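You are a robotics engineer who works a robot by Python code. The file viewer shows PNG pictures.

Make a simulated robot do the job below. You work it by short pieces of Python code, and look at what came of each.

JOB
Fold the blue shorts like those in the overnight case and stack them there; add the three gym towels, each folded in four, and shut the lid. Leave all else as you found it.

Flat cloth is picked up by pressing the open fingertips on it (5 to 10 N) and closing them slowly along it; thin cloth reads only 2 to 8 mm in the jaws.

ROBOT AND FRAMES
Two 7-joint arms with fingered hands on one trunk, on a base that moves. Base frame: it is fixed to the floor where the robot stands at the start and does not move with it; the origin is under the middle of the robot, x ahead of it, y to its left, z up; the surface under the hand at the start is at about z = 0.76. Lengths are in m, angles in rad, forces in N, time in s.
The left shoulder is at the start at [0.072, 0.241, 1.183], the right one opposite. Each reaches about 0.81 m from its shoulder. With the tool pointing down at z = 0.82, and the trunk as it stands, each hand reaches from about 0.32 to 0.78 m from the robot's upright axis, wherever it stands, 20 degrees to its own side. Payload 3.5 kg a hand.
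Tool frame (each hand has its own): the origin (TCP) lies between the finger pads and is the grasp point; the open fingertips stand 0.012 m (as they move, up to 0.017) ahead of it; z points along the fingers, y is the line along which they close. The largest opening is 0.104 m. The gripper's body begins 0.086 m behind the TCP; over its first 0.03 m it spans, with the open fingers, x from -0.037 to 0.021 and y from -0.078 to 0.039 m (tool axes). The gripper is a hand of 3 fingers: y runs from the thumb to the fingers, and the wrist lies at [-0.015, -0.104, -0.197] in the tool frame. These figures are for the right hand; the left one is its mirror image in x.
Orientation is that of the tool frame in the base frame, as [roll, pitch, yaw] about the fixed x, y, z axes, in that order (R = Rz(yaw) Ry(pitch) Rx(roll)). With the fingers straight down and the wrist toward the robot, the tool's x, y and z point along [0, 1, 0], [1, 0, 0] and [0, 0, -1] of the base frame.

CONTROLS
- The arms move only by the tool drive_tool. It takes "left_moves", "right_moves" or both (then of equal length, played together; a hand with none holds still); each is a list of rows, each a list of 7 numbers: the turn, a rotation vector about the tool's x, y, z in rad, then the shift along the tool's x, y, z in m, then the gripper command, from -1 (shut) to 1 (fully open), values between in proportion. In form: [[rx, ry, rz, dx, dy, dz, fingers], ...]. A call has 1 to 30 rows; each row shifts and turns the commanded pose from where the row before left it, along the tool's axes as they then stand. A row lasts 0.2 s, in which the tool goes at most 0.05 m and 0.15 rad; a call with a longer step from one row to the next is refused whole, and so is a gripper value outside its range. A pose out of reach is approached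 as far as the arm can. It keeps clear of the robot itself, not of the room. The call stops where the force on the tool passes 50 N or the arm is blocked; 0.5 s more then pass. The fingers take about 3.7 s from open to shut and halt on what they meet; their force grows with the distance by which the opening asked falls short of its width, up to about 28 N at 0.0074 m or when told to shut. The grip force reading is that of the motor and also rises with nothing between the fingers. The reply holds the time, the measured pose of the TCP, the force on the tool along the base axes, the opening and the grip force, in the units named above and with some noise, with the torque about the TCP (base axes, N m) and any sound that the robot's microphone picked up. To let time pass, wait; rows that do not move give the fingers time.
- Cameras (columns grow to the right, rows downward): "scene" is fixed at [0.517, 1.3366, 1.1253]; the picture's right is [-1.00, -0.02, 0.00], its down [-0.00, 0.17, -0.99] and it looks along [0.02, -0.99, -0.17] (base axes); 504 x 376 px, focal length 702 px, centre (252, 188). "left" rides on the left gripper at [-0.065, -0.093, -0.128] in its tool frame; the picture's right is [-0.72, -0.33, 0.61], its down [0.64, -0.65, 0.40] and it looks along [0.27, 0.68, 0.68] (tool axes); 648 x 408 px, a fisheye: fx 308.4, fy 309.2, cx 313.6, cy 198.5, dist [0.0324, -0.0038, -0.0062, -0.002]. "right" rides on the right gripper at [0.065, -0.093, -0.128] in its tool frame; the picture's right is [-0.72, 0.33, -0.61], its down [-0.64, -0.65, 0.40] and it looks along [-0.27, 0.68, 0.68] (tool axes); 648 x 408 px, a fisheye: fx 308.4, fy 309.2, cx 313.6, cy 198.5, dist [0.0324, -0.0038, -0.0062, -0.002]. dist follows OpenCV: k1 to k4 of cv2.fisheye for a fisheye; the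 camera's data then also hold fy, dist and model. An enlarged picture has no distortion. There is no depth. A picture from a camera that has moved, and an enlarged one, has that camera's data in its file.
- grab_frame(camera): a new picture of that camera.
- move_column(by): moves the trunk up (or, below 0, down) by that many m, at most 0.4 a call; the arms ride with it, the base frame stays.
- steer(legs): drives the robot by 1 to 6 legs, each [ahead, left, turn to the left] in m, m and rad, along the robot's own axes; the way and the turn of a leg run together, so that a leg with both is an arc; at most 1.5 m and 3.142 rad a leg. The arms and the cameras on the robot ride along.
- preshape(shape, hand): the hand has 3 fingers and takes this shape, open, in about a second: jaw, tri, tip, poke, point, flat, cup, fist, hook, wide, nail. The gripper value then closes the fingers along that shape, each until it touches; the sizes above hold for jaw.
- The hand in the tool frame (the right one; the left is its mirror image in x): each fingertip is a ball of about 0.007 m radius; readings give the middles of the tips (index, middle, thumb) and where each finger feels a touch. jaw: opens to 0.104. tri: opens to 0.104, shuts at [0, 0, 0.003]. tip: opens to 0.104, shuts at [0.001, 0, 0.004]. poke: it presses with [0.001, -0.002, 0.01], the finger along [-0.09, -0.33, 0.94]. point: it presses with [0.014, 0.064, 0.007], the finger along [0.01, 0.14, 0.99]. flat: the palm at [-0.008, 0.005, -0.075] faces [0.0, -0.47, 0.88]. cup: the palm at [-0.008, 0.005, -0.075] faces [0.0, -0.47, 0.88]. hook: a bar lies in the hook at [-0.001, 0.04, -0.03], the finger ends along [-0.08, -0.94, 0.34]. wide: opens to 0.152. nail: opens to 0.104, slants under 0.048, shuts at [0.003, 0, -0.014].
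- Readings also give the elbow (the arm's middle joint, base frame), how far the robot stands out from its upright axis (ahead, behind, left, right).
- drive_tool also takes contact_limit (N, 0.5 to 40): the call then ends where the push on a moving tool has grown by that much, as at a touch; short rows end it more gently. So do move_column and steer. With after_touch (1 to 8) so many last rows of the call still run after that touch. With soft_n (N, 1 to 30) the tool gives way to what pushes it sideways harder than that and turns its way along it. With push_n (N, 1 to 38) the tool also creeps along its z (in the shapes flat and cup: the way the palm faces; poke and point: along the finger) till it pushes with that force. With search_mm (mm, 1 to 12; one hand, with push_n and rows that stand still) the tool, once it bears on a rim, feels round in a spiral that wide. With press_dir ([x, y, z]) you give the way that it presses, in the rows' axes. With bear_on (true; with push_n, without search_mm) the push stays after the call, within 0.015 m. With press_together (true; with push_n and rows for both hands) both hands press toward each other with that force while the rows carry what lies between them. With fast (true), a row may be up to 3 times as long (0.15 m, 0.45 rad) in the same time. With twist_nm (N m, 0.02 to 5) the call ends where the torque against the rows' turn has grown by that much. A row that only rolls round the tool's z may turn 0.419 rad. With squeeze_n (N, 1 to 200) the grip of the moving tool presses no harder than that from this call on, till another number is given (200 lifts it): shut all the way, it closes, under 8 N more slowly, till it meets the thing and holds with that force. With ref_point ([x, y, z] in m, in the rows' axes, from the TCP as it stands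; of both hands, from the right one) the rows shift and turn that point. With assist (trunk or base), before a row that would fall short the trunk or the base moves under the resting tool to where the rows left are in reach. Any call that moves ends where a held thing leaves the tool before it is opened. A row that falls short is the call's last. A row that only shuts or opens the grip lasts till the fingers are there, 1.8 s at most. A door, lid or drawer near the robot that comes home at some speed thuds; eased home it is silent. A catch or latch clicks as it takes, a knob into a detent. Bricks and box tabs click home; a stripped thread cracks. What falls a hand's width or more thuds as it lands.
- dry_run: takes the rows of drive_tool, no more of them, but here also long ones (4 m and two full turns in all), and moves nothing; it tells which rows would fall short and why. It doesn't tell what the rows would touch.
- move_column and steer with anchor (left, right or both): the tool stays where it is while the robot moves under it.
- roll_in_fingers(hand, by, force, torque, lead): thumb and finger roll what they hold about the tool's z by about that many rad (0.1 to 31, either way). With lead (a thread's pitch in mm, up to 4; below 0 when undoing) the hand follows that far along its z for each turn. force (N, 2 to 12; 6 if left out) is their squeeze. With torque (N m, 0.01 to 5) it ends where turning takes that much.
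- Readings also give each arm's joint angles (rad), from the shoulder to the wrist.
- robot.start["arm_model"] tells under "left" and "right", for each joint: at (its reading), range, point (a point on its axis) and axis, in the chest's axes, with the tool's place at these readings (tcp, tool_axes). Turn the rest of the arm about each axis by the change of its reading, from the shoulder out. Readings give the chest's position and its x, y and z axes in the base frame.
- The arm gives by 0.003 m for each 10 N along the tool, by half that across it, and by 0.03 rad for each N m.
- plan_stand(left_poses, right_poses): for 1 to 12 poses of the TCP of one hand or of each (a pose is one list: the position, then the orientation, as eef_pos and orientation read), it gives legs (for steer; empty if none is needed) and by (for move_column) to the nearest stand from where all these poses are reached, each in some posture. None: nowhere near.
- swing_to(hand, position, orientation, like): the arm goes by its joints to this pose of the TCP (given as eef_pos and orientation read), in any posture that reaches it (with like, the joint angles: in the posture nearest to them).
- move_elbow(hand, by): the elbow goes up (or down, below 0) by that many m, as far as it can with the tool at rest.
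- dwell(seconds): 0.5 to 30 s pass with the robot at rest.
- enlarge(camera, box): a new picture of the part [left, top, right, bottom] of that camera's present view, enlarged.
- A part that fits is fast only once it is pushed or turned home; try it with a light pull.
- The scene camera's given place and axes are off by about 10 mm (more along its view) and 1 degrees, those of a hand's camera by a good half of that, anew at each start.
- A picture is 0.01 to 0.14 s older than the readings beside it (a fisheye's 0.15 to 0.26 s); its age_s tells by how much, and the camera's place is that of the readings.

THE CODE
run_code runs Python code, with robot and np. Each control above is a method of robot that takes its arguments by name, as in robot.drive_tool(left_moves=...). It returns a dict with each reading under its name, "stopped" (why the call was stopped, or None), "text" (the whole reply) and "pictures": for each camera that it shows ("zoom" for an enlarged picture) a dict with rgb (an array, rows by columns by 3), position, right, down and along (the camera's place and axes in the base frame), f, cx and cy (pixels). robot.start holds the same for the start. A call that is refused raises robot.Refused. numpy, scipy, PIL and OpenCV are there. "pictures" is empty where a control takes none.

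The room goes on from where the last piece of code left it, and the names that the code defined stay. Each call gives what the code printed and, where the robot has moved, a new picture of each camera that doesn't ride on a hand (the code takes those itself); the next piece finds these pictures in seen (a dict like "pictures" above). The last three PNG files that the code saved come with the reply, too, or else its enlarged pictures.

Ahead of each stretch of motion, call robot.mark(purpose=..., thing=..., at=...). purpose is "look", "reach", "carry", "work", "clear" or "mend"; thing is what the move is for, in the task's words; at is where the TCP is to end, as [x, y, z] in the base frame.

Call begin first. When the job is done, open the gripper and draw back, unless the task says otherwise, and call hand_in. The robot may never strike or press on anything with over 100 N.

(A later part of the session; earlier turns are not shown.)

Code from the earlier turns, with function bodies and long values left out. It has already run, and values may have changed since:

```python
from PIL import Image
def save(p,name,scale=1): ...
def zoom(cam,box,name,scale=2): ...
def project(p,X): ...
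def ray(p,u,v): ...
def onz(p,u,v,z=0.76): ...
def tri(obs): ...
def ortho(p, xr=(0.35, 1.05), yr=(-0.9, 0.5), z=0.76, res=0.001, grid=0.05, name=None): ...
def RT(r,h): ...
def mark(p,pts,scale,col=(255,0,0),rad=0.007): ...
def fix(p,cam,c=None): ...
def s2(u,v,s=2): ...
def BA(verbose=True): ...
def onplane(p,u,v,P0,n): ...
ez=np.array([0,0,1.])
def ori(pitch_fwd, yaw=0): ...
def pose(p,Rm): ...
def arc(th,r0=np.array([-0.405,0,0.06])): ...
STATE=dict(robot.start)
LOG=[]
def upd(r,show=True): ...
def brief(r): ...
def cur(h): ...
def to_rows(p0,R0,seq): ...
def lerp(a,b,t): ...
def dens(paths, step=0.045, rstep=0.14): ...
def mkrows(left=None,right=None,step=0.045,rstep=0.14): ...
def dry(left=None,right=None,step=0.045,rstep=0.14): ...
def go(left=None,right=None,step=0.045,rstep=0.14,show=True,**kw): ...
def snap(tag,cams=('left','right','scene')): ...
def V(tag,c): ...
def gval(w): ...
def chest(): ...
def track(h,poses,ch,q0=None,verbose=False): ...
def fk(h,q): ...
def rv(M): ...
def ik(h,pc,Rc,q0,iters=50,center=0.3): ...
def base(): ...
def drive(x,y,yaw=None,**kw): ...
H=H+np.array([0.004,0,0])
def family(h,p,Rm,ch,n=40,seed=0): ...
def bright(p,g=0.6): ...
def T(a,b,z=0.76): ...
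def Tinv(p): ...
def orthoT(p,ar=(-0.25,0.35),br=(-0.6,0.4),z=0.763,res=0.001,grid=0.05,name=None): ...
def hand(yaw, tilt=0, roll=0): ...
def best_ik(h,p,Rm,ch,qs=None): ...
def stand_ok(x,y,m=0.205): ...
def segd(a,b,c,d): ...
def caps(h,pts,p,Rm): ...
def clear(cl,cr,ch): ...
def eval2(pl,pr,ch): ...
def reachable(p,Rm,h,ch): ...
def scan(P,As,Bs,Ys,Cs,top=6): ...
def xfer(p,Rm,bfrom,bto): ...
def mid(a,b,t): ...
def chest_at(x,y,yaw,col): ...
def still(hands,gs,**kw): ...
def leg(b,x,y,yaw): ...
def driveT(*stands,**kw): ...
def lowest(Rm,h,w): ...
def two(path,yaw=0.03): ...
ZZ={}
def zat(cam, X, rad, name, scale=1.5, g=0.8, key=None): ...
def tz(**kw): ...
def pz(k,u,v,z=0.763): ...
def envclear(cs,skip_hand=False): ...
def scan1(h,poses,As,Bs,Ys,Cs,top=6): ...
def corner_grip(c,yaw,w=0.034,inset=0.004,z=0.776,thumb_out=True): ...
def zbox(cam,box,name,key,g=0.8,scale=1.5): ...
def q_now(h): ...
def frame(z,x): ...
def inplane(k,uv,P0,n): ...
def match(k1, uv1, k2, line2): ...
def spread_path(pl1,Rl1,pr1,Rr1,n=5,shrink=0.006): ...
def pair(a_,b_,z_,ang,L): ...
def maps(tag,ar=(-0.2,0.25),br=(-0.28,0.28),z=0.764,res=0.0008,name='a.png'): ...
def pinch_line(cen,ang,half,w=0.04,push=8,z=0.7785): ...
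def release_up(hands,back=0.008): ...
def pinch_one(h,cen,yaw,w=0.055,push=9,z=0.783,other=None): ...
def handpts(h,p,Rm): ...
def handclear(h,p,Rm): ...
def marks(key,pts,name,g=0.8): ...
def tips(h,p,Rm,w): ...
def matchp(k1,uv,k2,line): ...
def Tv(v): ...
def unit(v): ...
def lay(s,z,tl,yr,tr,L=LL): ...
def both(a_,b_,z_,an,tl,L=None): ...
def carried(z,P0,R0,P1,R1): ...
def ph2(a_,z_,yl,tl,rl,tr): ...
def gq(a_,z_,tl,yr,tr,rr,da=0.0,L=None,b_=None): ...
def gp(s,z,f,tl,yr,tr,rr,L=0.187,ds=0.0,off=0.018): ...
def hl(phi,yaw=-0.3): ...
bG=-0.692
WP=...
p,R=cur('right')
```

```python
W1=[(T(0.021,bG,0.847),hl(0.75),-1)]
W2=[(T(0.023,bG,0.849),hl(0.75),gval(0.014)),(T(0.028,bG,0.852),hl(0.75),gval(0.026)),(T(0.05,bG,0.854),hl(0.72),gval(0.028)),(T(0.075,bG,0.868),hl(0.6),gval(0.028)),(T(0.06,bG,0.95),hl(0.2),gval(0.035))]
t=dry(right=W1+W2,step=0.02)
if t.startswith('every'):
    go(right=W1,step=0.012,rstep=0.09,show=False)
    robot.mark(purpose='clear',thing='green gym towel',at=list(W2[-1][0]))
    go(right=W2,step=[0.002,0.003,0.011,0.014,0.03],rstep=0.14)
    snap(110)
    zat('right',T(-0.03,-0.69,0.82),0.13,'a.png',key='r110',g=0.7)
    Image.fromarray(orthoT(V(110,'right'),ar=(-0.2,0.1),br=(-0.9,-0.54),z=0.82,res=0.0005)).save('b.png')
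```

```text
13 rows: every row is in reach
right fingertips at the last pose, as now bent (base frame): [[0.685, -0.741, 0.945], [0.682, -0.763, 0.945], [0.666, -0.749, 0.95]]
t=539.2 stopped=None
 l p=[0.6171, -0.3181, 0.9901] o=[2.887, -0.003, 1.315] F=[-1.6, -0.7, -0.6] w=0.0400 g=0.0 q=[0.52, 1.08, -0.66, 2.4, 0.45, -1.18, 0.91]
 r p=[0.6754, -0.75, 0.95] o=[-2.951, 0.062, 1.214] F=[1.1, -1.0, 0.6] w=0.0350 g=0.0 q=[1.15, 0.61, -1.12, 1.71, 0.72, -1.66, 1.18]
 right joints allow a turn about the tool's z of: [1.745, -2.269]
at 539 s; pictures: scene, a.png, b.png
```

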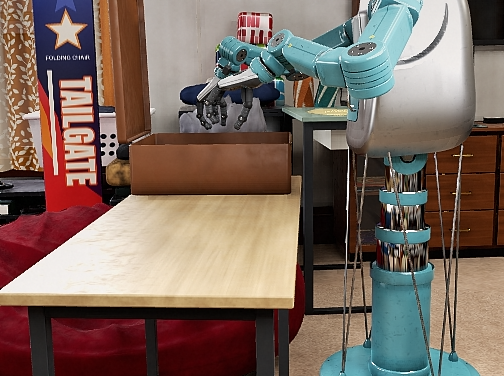

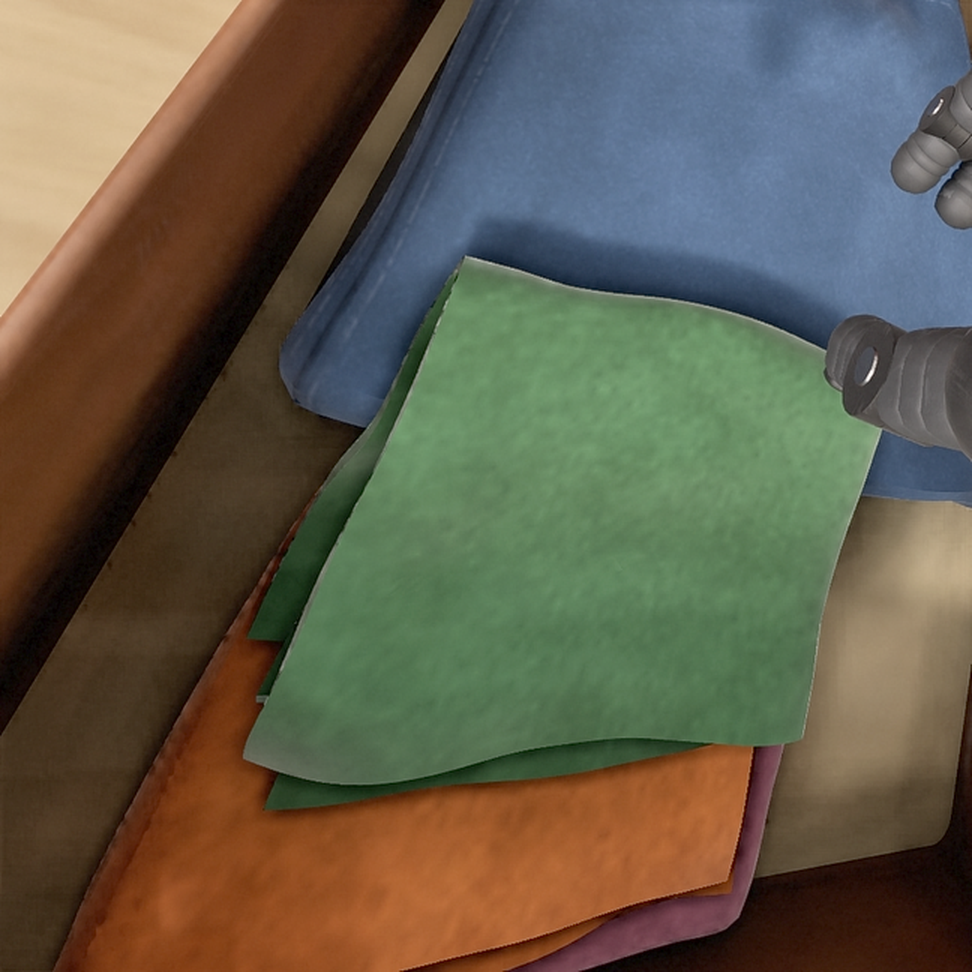

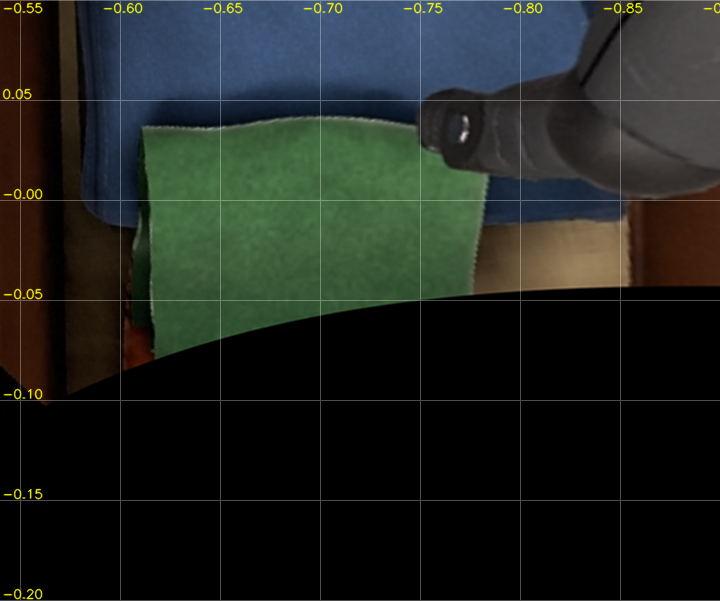

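```python
z=robot.enlarge(camera='right',box=[0,0,420,408])['pictures']['zoom']; z=fix(z,'right'); z['sc']=1.6; ZZ['r110b']=z
save(bright(z,0.65),'a.png',1.6)
save(bright(V(110,'right'),0.7),'b.png',2)
for nm,uv,zz in [('g top L',(245,760),0.825),('g inner L',(266,808),0.815),('g bottom L',(248,638),0.81),('g R',(803,738),0.825),('g fold L',(465,258),0.845),('o R',(730,880),0.805)]:
    print(nm,pz('r110',*uv,zz))
```

```text
g top L [-0.0852 -0.619   0.825 ]
g inner L [-0.0992 -0.6288  0.815 ]
g bottom L [-0.0666 -0.6073  0.81  ]
g R [-0.0867 -0.7768  0.825 ]
g fold L [ 0.0354 -0.6109  0.845 ]
o R [-0.1326 -0.7734  0.805 ]
at 539 s; pictures: a.png, b.png
```

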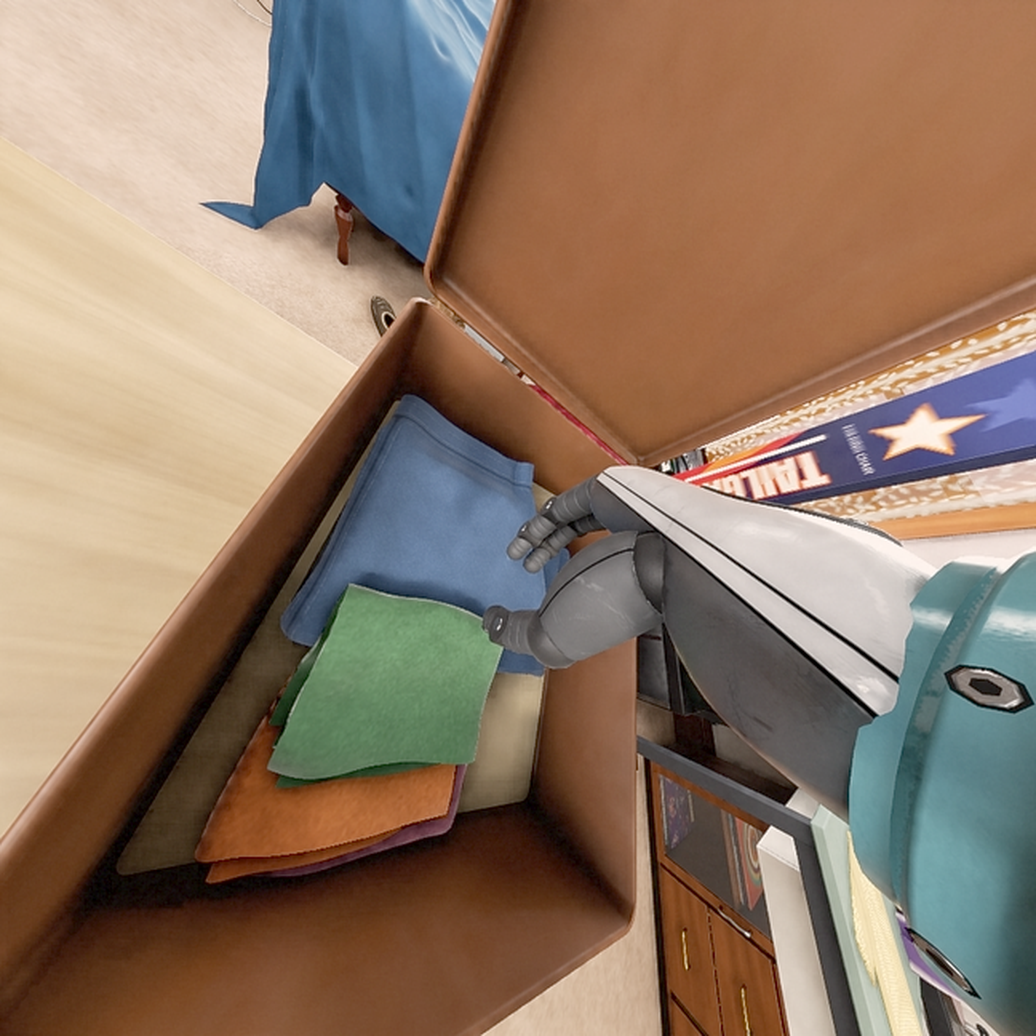

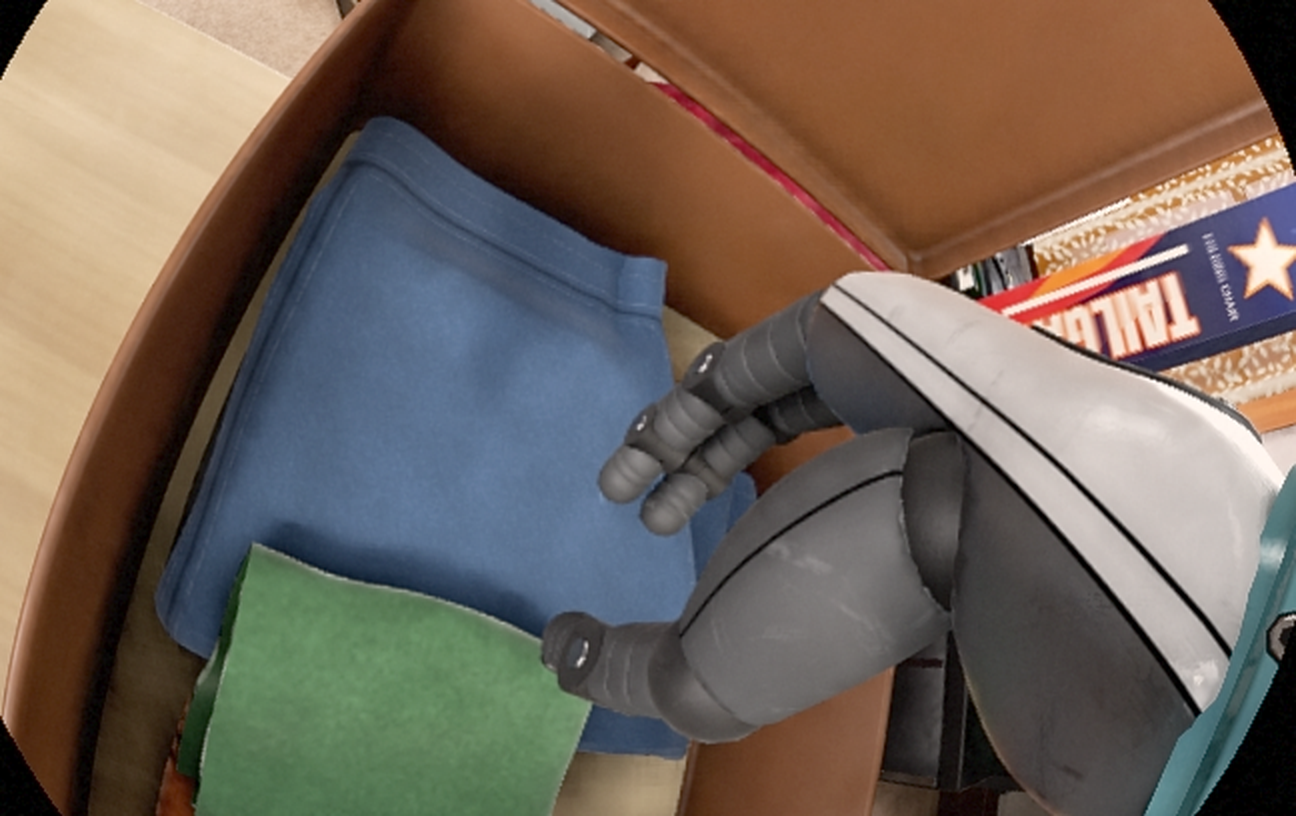

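```python
HT=Tinv(H); print('hinge',HT)
def lidp(th,r,n,b=None):
    return T(HT[0]-r*np.cos(th)+n*np.sin(th),HT[1] if b is None else b,HT[2]+r*np.sin(th)+n*np.cos(th))
wH=0.07
def hook(th,t,r=0.445,n=0.041,b=None):
    Rm=hand(0,t); return lidp(th,r,n,b)-Rm@np.array([0,wH/2+0.007,0.004]),Rm
def hpose(th,t):
    Rm=hand(0,t); return lidp(th,0.418,0.0635)+Rm@np.array([0.004,0,0.008]),Rm
d=np.radians
poses=[hook(d(90),0.55,0.485,0.052),hook(d(90),0.55,0.445,0.052),hook(d(80),0.45),hook(d(66),0.35),(hpose(d(66),0.1)[0]+0.05*ez,hand(0,0.1))]+[hpose(d(x),0.1) for x in (66,55,45,35,25,15,7,0)]
bx=base()
for col in (0.15,0.2,0.25,0.3,0.35):
    ch=chest_at(*bx,col)
    print(col,[round(float(best_ik('right',*p,ch)[0]),2) for p in poses])
print(STATE['chest position'])
```

```text
hinge [ 0.2933 -0.7344  0.9   ]
0.15 [0.62, 0.66, 0.65, 0.35, 0.36, 0.4, 0.27, 0.49, 0.23, 0.05, -0.06, 0.01, 0.11]
0.2 [0.63, 0.65, 0.75, 0.45, 0.43, 0.48, 0.36, 0.32, 0.26, 0.12, 0.1, 0.17, 0.29]
0.25 [0.64, 0.65, 0.84, 0.54, 0.5, 0.57, 0.45, 0.42, 0.31, 0.21, 0.23, 0.33, 0.47]
0.3 [0.63, 0.63, 0.84, 0.65, 0.58, 0.66, 0.55, 0.53, 0.39, 0.33, 0.38, 0.51, 0.68]
0.35 [0.62, 0.54, 0.83, 0.68, 0.67, 0.76, 0.66, 0.63, 0.48, 0.46, 0.55, 0.71, 0.9]
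[0.1922, -0.5229, 1.2451]
at 539 s; pictures: none, as the robot has not moved
```

```python
robot.mark(purpose='reach',thing='lid of the overnight case',at=list(hook(d(90),0.55,0.445,0.052)[0]))
r=upd(robot.move_column(by=0.23))
snap(111)
v1=hook(d(90),0.55,0.49,-0.06)
t=dry(right=[(*v1,gval(wH))])
if t.startswith('every'):
    go(right=[(*v1,gval(wH))])
    snap(112)
    save(bright(V(112,'right'),0.8),'b.png',2)
    save(bright(V(112,'left'),0.8),'c.png',2)
    zat('right',lidp(d(90),0.46,0,-0.66),0.14,'a.png',key='r112')
```

```text
t=542.6 stopped=None
 l p=[0.6173, -0.318, 1.2195] o=[2.887, -0.003, 1.315] F=[-0.8, -0.1, -0.5] w=0.0400 g=0.0 q=[0.38, 0.89, -0.5, 2.28, 0.48, -1.24, 0.7]
 r p=[0.6759, -0.7497, 1.1793] o=[-2.944, 0.062, 1.215] F=[0.5, -0.3, -0.7] w=0.0350 g=0.0 q=[0.89, 0.4, -0.75, 1.53, 0.45, -1.74, 0.89]
6 rows: every row is in reach
right fingertips at the last pose, as now bent (base frame): [[0.83, -0.795, 1.382], [0.83, -0.812, 1.382], [0.788, -0.798, 1.357]]
t=544.2 stopped=None
 l p=[0.6171, -0.3179, 1.2201] o=[2.887, -0.003, 1.315] F=[-1.0, 0.0, -1.0] w=0.0400 g=0.0 q=[0.38, 0.89, -0.5, 2.28, 0.48, -1.23, 0.7]
 r p=[0.8075, -0.7992, 1.3731] o=[2.592, 0.003, 1.51] F=[1.2, 0.3, 0.6] w=0.0680 g=0.0 q=[1.04, 0.56, -0.67, 1.57, 0.35, -1.1, 0.63]
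 right joints allow a turn about the tool's z of: [1.92, -1.745]
at 544 s; pictures: scene, b.png, c.png, a.png
```

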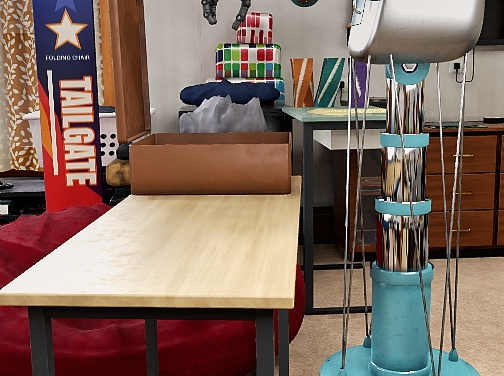

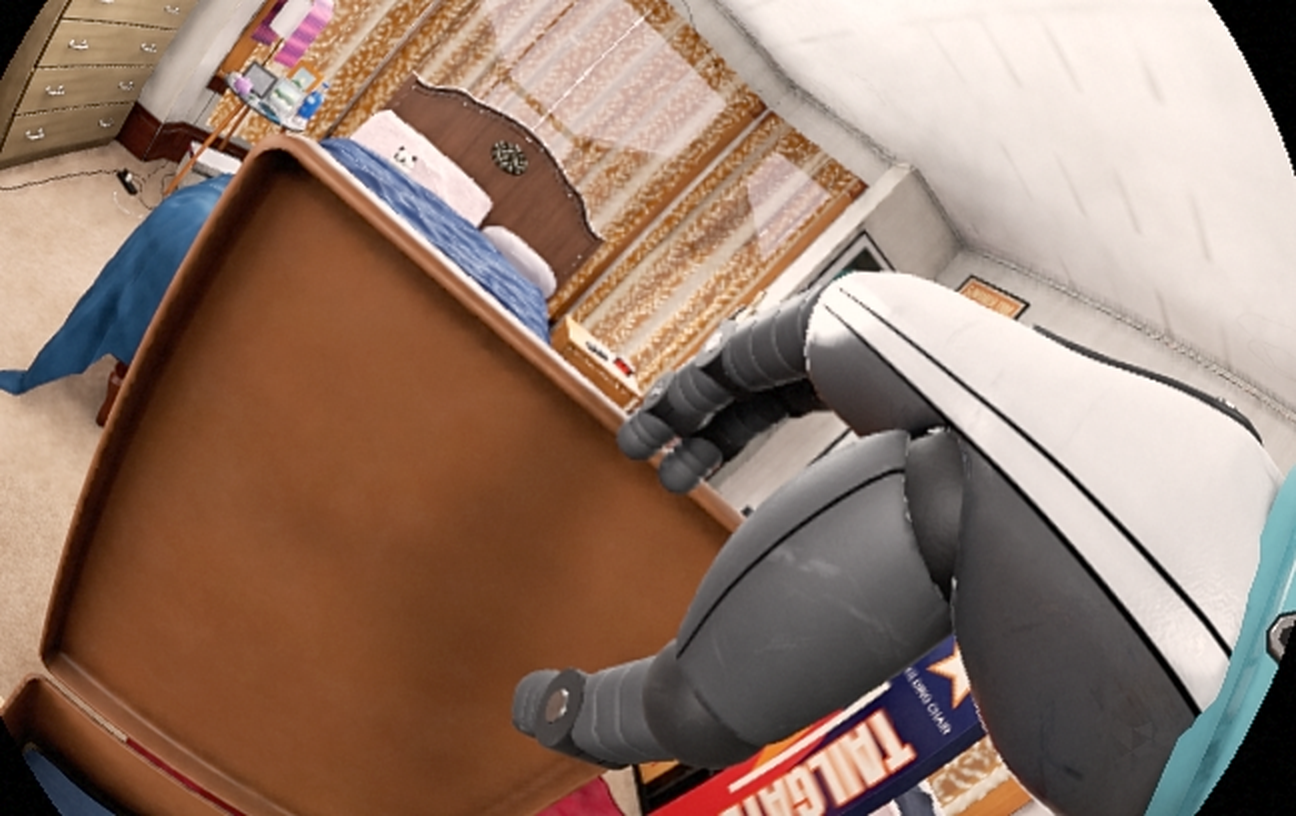

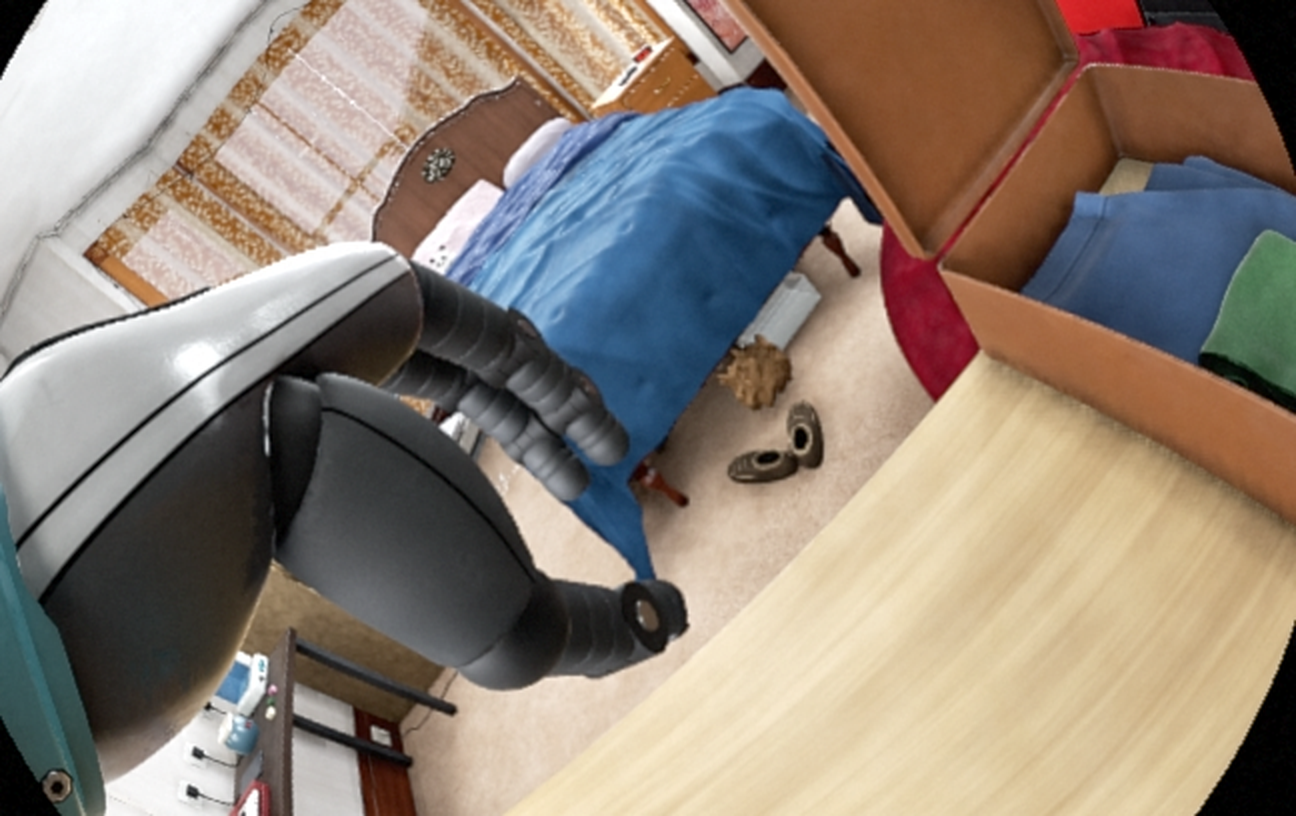

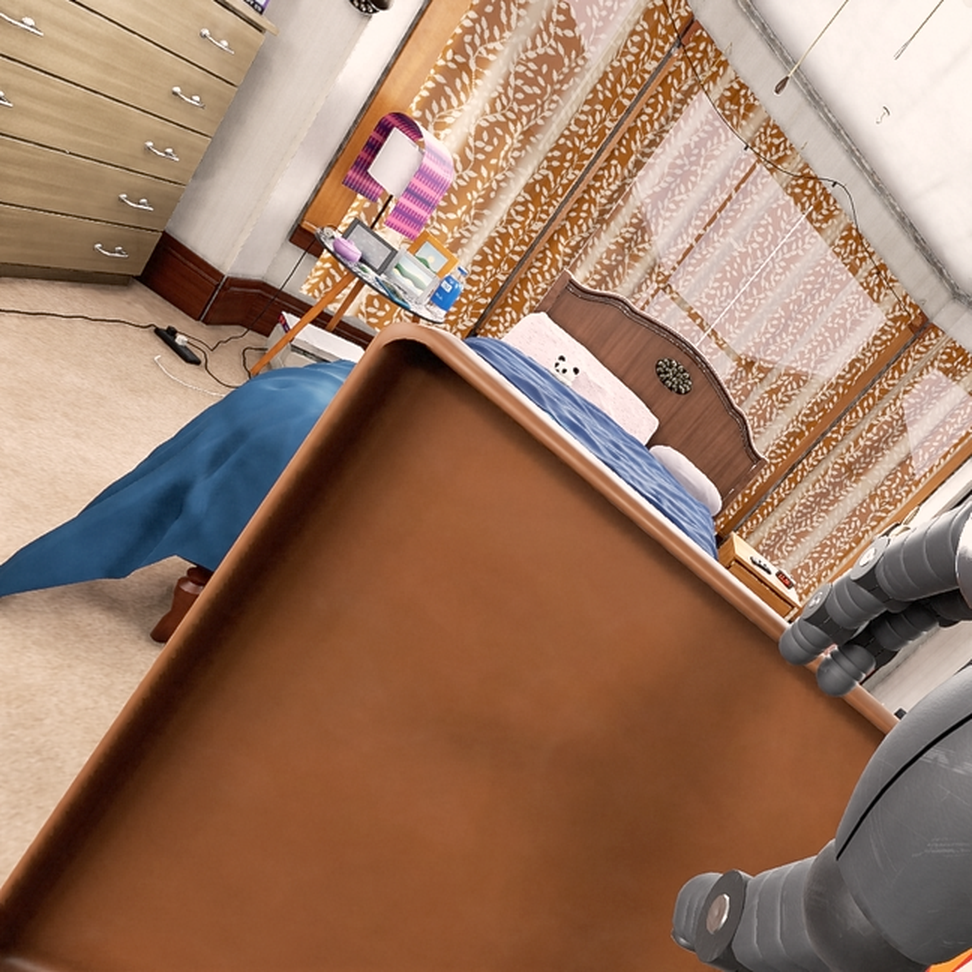

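```python
def onplane(k,u,v,ax,val):
    z=ZZ[k]; P0=Tinv(z['position']); P1=Tinv(onz(z,*s2(u,v,z['sc']),z['position'][2]-0.05)); dd=P1-P0
    return np.round(P0+dd*(val-P0[ax])/dd[ax],4)
z=zat('scene',lidp(d(90),0.22,0.02,-0.56),0.25,'a.png',key='s112')
pts=[lidp(d(90),r_,n_,-0.561) for r_ in (0.03,0.2,0.36) for n_ in (0,0.034)]
marks('s112',pts,'a.png')
for uv in [(395,328),(600,487),(760,622),(885,722)]:
    print(uv,onplane('r112',*uv,0,0.293),onplane('r112',*uv,0,0.31))
for uv in [(395,328),(300,455),(200,610),(60,810)]: print(uv,onplane('r112',*uv,1,-0.565))
```

```text
(395, 328) [ 0.293  -0.5549  1.3632] [ 0.31   -0.5467  1.3577]
(600, 487) [ 0.293  -0.6432  1.3684] [ 0.31   -0.6414  1.3633]
(760, 622) [ 0.293  -0.7303  1.3696] [ 0.31   -0.7349  1.3646]
(885, 722) [ 0.293  -0.8094  1.3728] [ 0.31   -0.8197  1.368 ]
(395, 328) [ 0.2722 -0.565   1.3699]
(300, 455) [ 0.2679 -0.565   1.3139]
(200, 610) [ 0.2704 -0.565   1.2341]
(60, 810) [ 0.2677 -0.565   1.1111]
at 544 s; pictures: a.png
```

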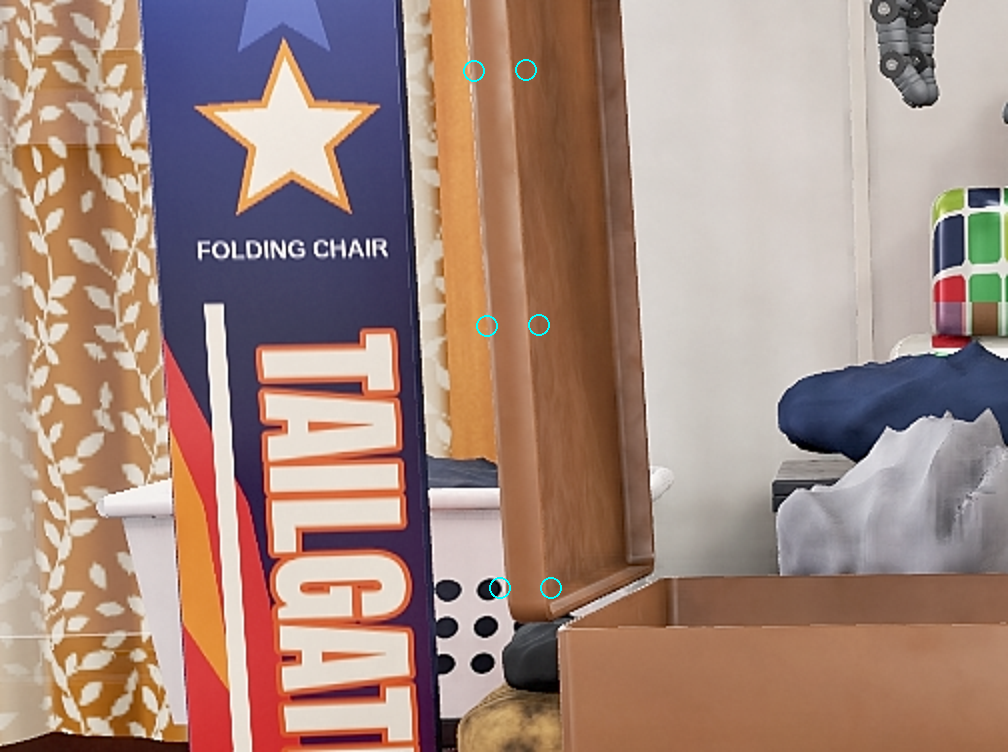

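```python
gH=gval(wH)
A=[(*hook(d(90),0.55,0.49,0.045),gH),(*hook(d(90),0.55,0.475,0.058),gH),(*hook(d(90),0.55,0.447,0.055),gH)]
B=[(*hook(d(th),t_,0.445,0.038),gH) for th,t_ in [(90,0.55),(84,0.5),(78,0.45),(72,0.4),(68,0.36),(66,0.35)]]
t=dry(right=A+B,step=0.03)
if t.startswith('every'):
    go(right=A,step=[0.035,0.02,0.015],show=False)
    robot.mark(purpose='work',thing='lid of the overnight case',at=list(B[-1][0]))
    go(right=B,step=[0.009,0.017,0.024,0.024,0.016,0.008])
    print(STATE.get('right_touch'))
    snap(113)
    z=zat('scene',lidp(d(66),0.3,0.02,-0.6),0.2,None,key='s113')
    marks('s113',[lidp(d(66),r_,n_,-0.561) for r_ in (0.1,0.25,0.4) for n_ in (0,0.034)]+[lidp(d(66),0.418,0.0635)],'a.png')
    save(bright(V(113,'right'),0.8),'b.png',2)
    save(bright(V(113,'left'),0.8),'c.png',2)
```

```text
16 rows: every row is in reach
right fingertips at the last pose, as now bent (base frame): [[0.76, -0.79, 1.321], [0.76, -0.807, 1.321], [0.682, -0.791, 1.293]]
t=549.1 stopped=None
 l p=[0.6169, -0.3179, 1.2202] o=[2.887, -0.003, 1.315] F=[-0.7, 0.1, -0.7] w=0.0400 g=0.1 q=[0.38, 0.89, -0.5, 2.28, 0.48, -1.23, 0.7]
 r p=[0.7194, -0.7953, 1.3116] o=[2.785, 0.0, 1.511] F=[1.7, -0.4, 0.4] w=0.0682 g=0.0 q=[0.87, 0.69, -0.64, 1.88, 0.44, -1.33, 0.71]
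 right joints allow a turn about the tool's z of: [1.047, -2.618]
[[0.0061, 0.0408, -0.0203], None, None]
at 549 s; pictures: scene, a.png, b.png, c.png
```

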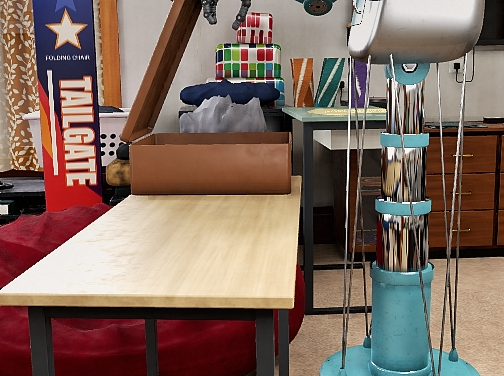

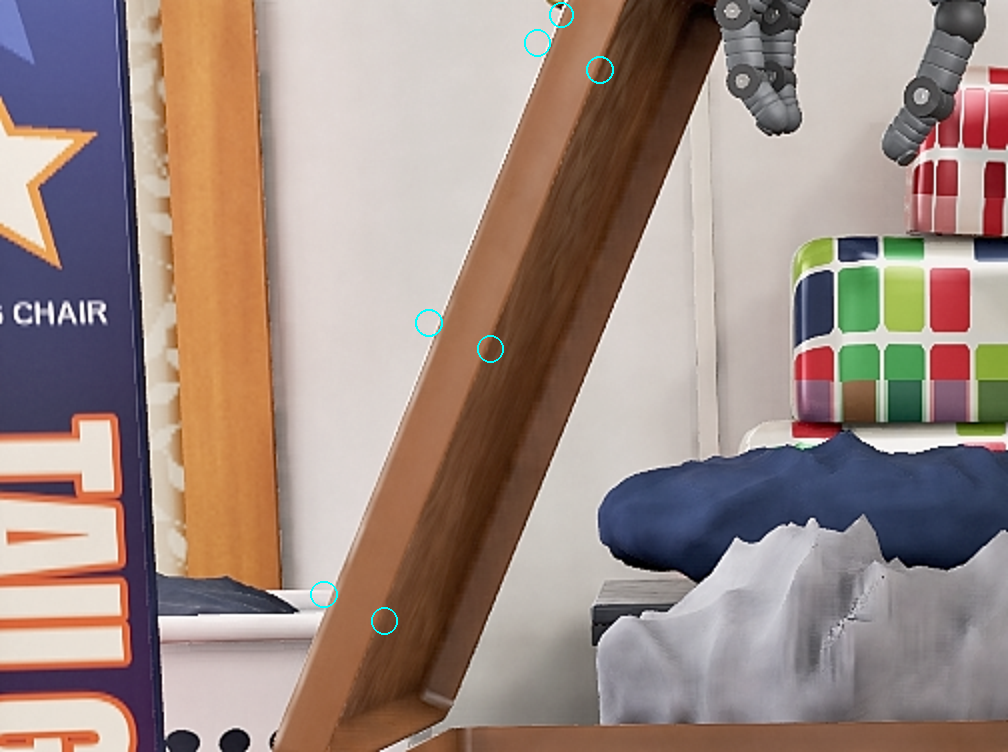

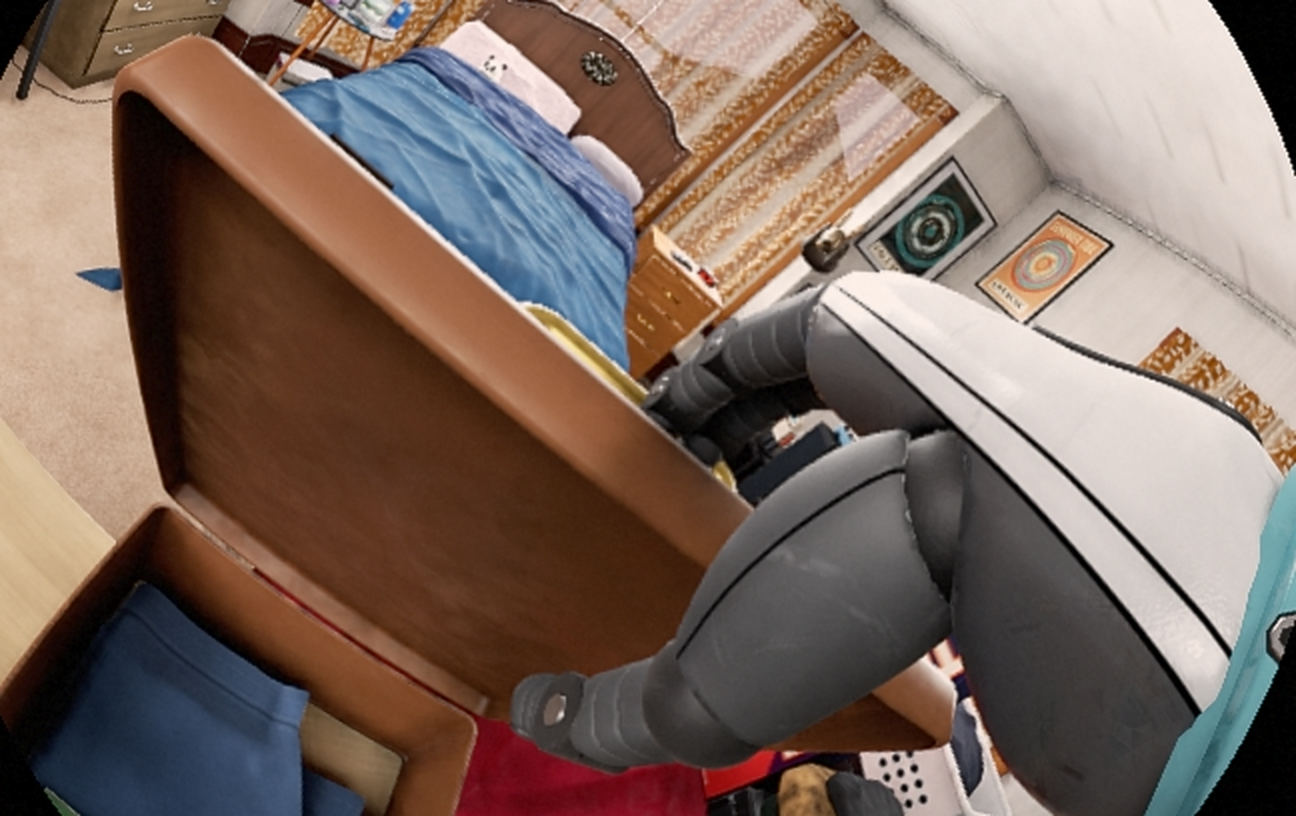

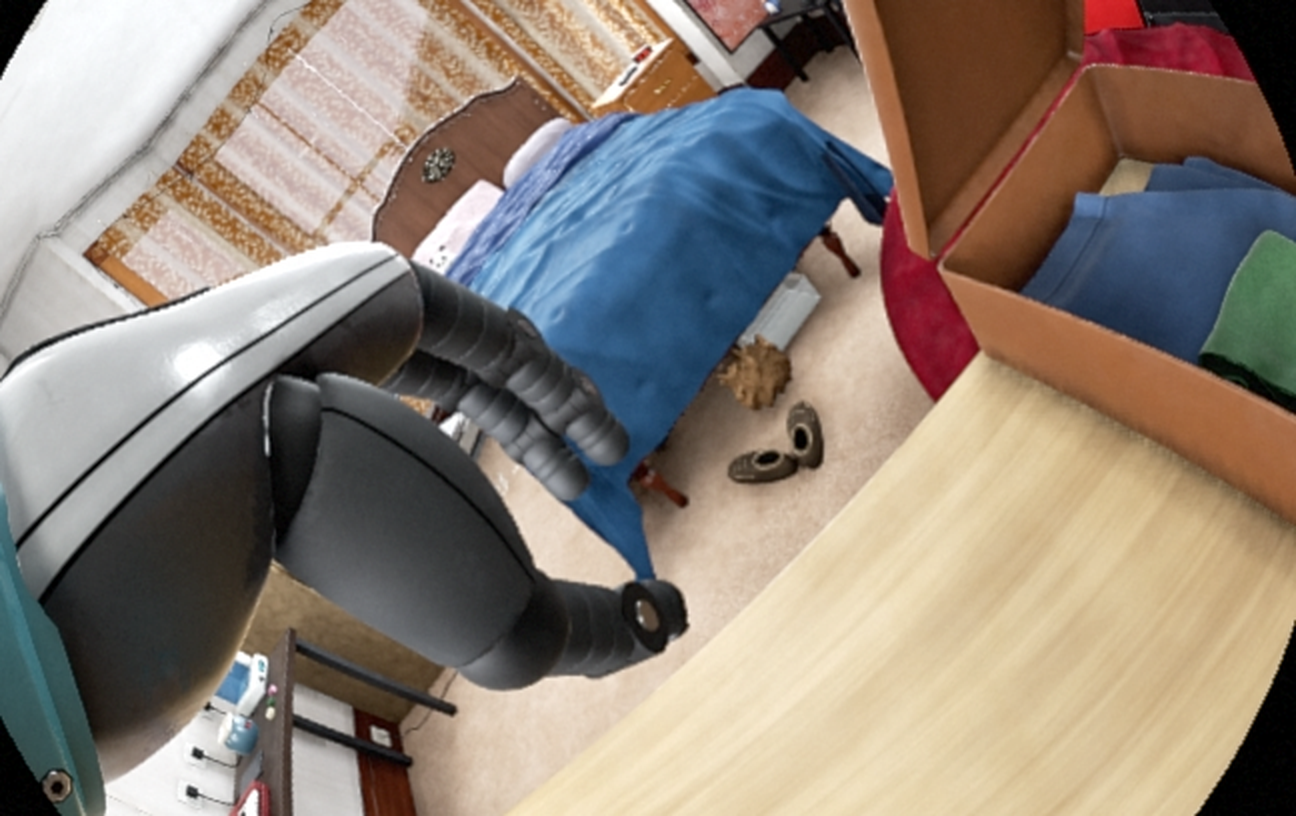

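```python
def lidc(X,th):
    q=Tinv(X)-HT; return np.round([-q[0]*np.cos(th)+q[2]*np.sin(th),q[0]*np.sin(th)+q[2]*np.cos(th)],4)
p,R=cur('right'); print('touch',lidc(p+R@np.array(STATE['right_touch'][0]),d(66)))
B=[(*hook(d(th),t_,0.445,0.04),gH) for th,t_ in [(61,0.44),(56,0.52),(54,0.55)]]
t=dry(right=B,step=0.03)
if t.startswith('every'):
    robot.mark(purpose='work',thing='lid of the overnight case',at=list(B[-1][0]))
    go(right=B,step=[0.018,0.018,0.008])
    print(STATE.get('right_touch'))
    snap(114)
    z=zat('scene',lidp(d(54),0.36,0.02,-0.62),0.13,None,key='s114')
    marks('s114',[lidp(d(54),r_,n_,-0.561) for r_ in (0.25,0.35,0.45) for n_ in (0,0.03)]+[lidp(d(54),0.418,0.0635,b_) for b_ in (-0.69,-0.78)],'a.png')
    zat('right',lidp(d(54),0.43,0.05),0.09,'b.png',key='r114')
```

```text
touch [0.4698 0.0385]
5 rows: every row is in reach
right fingertips at the last pose, as now bent (base frame): [[0.678, -0.785, 1.283], [0.677, -0.802, 1.283], [0.604, -0.787, 1.24]]
t=551.3 stopped=None
 l p=[0.6172, -0.3179, 1.2202] o=[2.887, -0.003, 1.315] F=[-1.1, -0.4, -0.3] w=0.0400 g=0.0 q=[0.38, 0.89, -0.5, 2.28, 0.48, -1.23, 0.7]
 r p=[0.6395, -0.7881, 1.2654] o=[2.597, -0.009, 1.512] F=[1.7, -0.7, 1.0] w=0.0682 g=0.1 q=[0.45, 0.86, -0.61, 2.26, 0.08, -1.19, 0.99]
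 right joints allow a turn about the tool's z of: [1.745, -4.712]
[[0.0061, 0.0408, -0.0203], None, None]
at 551 s; pictures: scene, a.png, b.png
```

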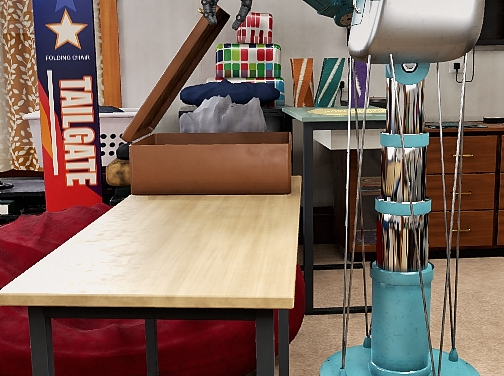

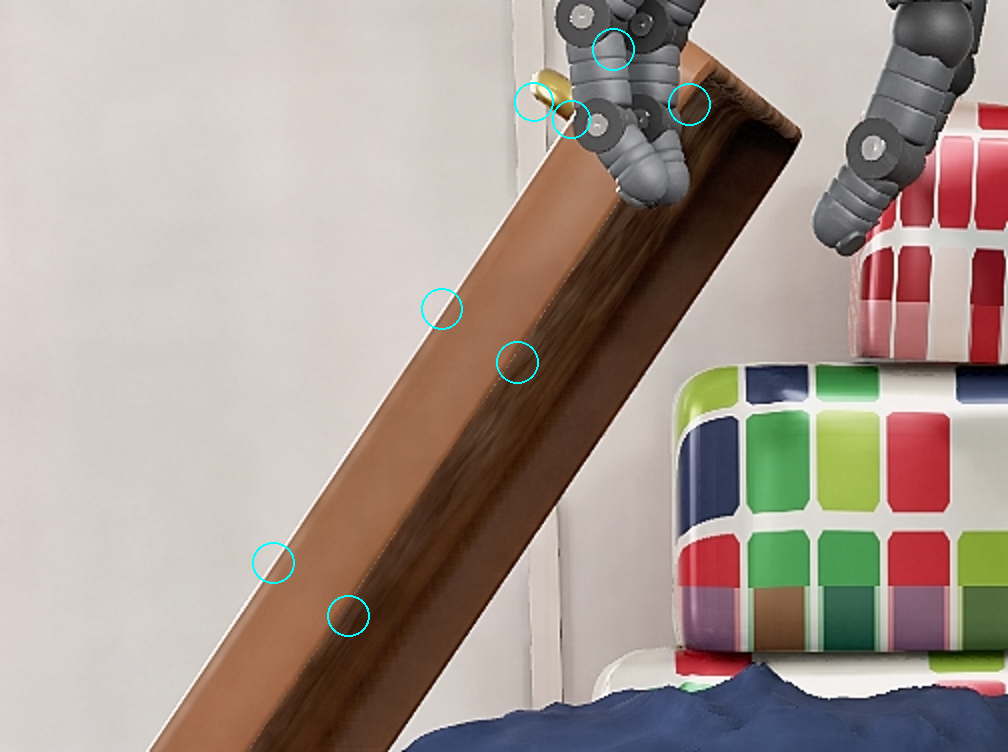

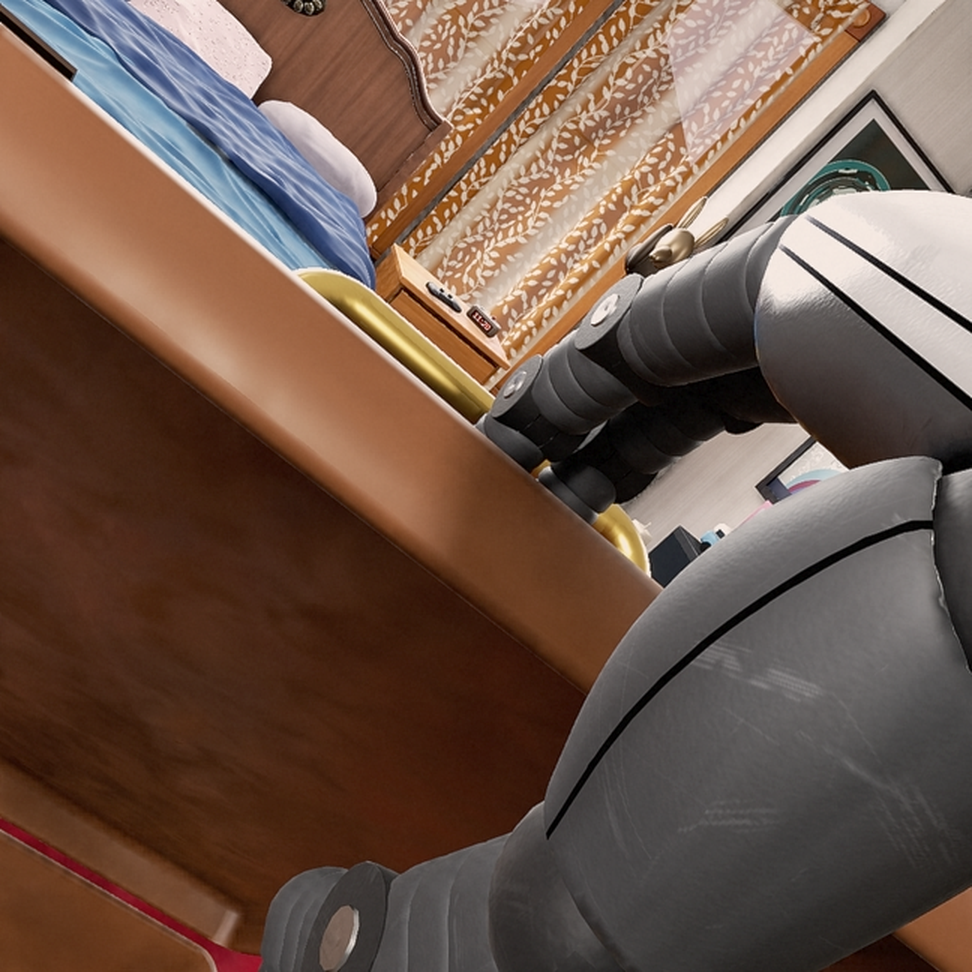

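```python
print([l for l in LOG[-1].split('\n') if 'touch' in l])
th=d(54)
def thumbp(r_,n_,t_,w_): 
    Rm=hand(0,t_); return (lidp(th,r_,n_)-Rm@np.array([0,-(w_/2+0.007),0.002]),Rm,gval(w_))
p,R=cur('right'); print('thumb now',lidc(p+R@np.array(STATE['right_fingertips'][2]),th))
pg,Rg=hpose(th,0.0)
C=[thumbp(0.488,-0.035,0.5,0.062),thumbp(0.492,0.015,0.28,0.045),thumbp(0.482,0.05,0.1,0.032),(pg+0.042*ez,Rg,gval(0.027))]
for c in C: print(lidc(c[0]+c[1]@np.array([0,-0.022,0.002]),th),Tinv(c[0]))
t=dry(right=C+[(pg,)],step=0.03)
if t.startswith('every'):
    robot.mark(purpose='reach',thing='lid of the overnight case',at=list(pg))
    go(right=C,step=0.022,rstep=0.1)
    snap(115)
    z=zat('scene',lidp(th,0.42,0.04,-0.68),0.09,None,key='s115')
    marks('s115',[lidp(th,r_,n_,-0.561) for r_ in (0.35,0.45) for n_ in (0,0.03)]+[lidp(th,0.418,0.0635,b_) for b_ in (-0.69,-0.78)],'a.png')
    zat('right',lidp(th,0.43,0.06),0.08,None,key='r115')
    marks('r115',[lidp(th,0.418,0.0635,b_) for b_ in (-0.69,-0.7125,-0.735,-0.7575,-0.78)],'b.png')
    marks('r114',[lidp(th,0.418,0.0635,b_) for b_ in (-0.69,-0.7125,-0.735,-0.7575,-0.78)],'c.png')
```

```text
[]
thumb now [ 0.453  -0.0443]
[ 0.486  -0.0191] [ 0.0106 -0.7344  1.2942]
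[0.4894 0.022 ] [ 0.0441 -0.7344  1.3169]
[0.4815 0.0509] [ 0.0732 -0.7344  1.3236]
[0.4568 0.0645] [ 0.099  -0.7304  1.3095]
9 rows: every row is in reach
right fingertips at the last pose, as now bent (base frame): [[0.754, -0.786, 1.263], [0.753, -0.803, 1.263], [0.669, -0.787, 1.264]]
t=553.6 stopped=None
 l p=[0.6172, -0.3178, 1.2202] o=[2.887, -0.003, 1.315] F=[-1.2, -0.1, -0.7] w=0.0400 g=0.1 q=[0.38, 0.89, -0.5, 2.28, 0.48, -1.23, 0.7]
 r p=[0.7122, -0.7893, 1.3093] o=[-3.14, 0.007, 1.517] F=[1.1, -0.4, 0.0] w=0.0253 g=0.1 q=[1.08, 0.56, -0.67, 1.61, 0.69, -1.62, 0.57]
 right joints allow a turn about the tool's z of: [1.92, -1.571]
at 554 s; pictures: scene, a.png, b.png, c.png
```

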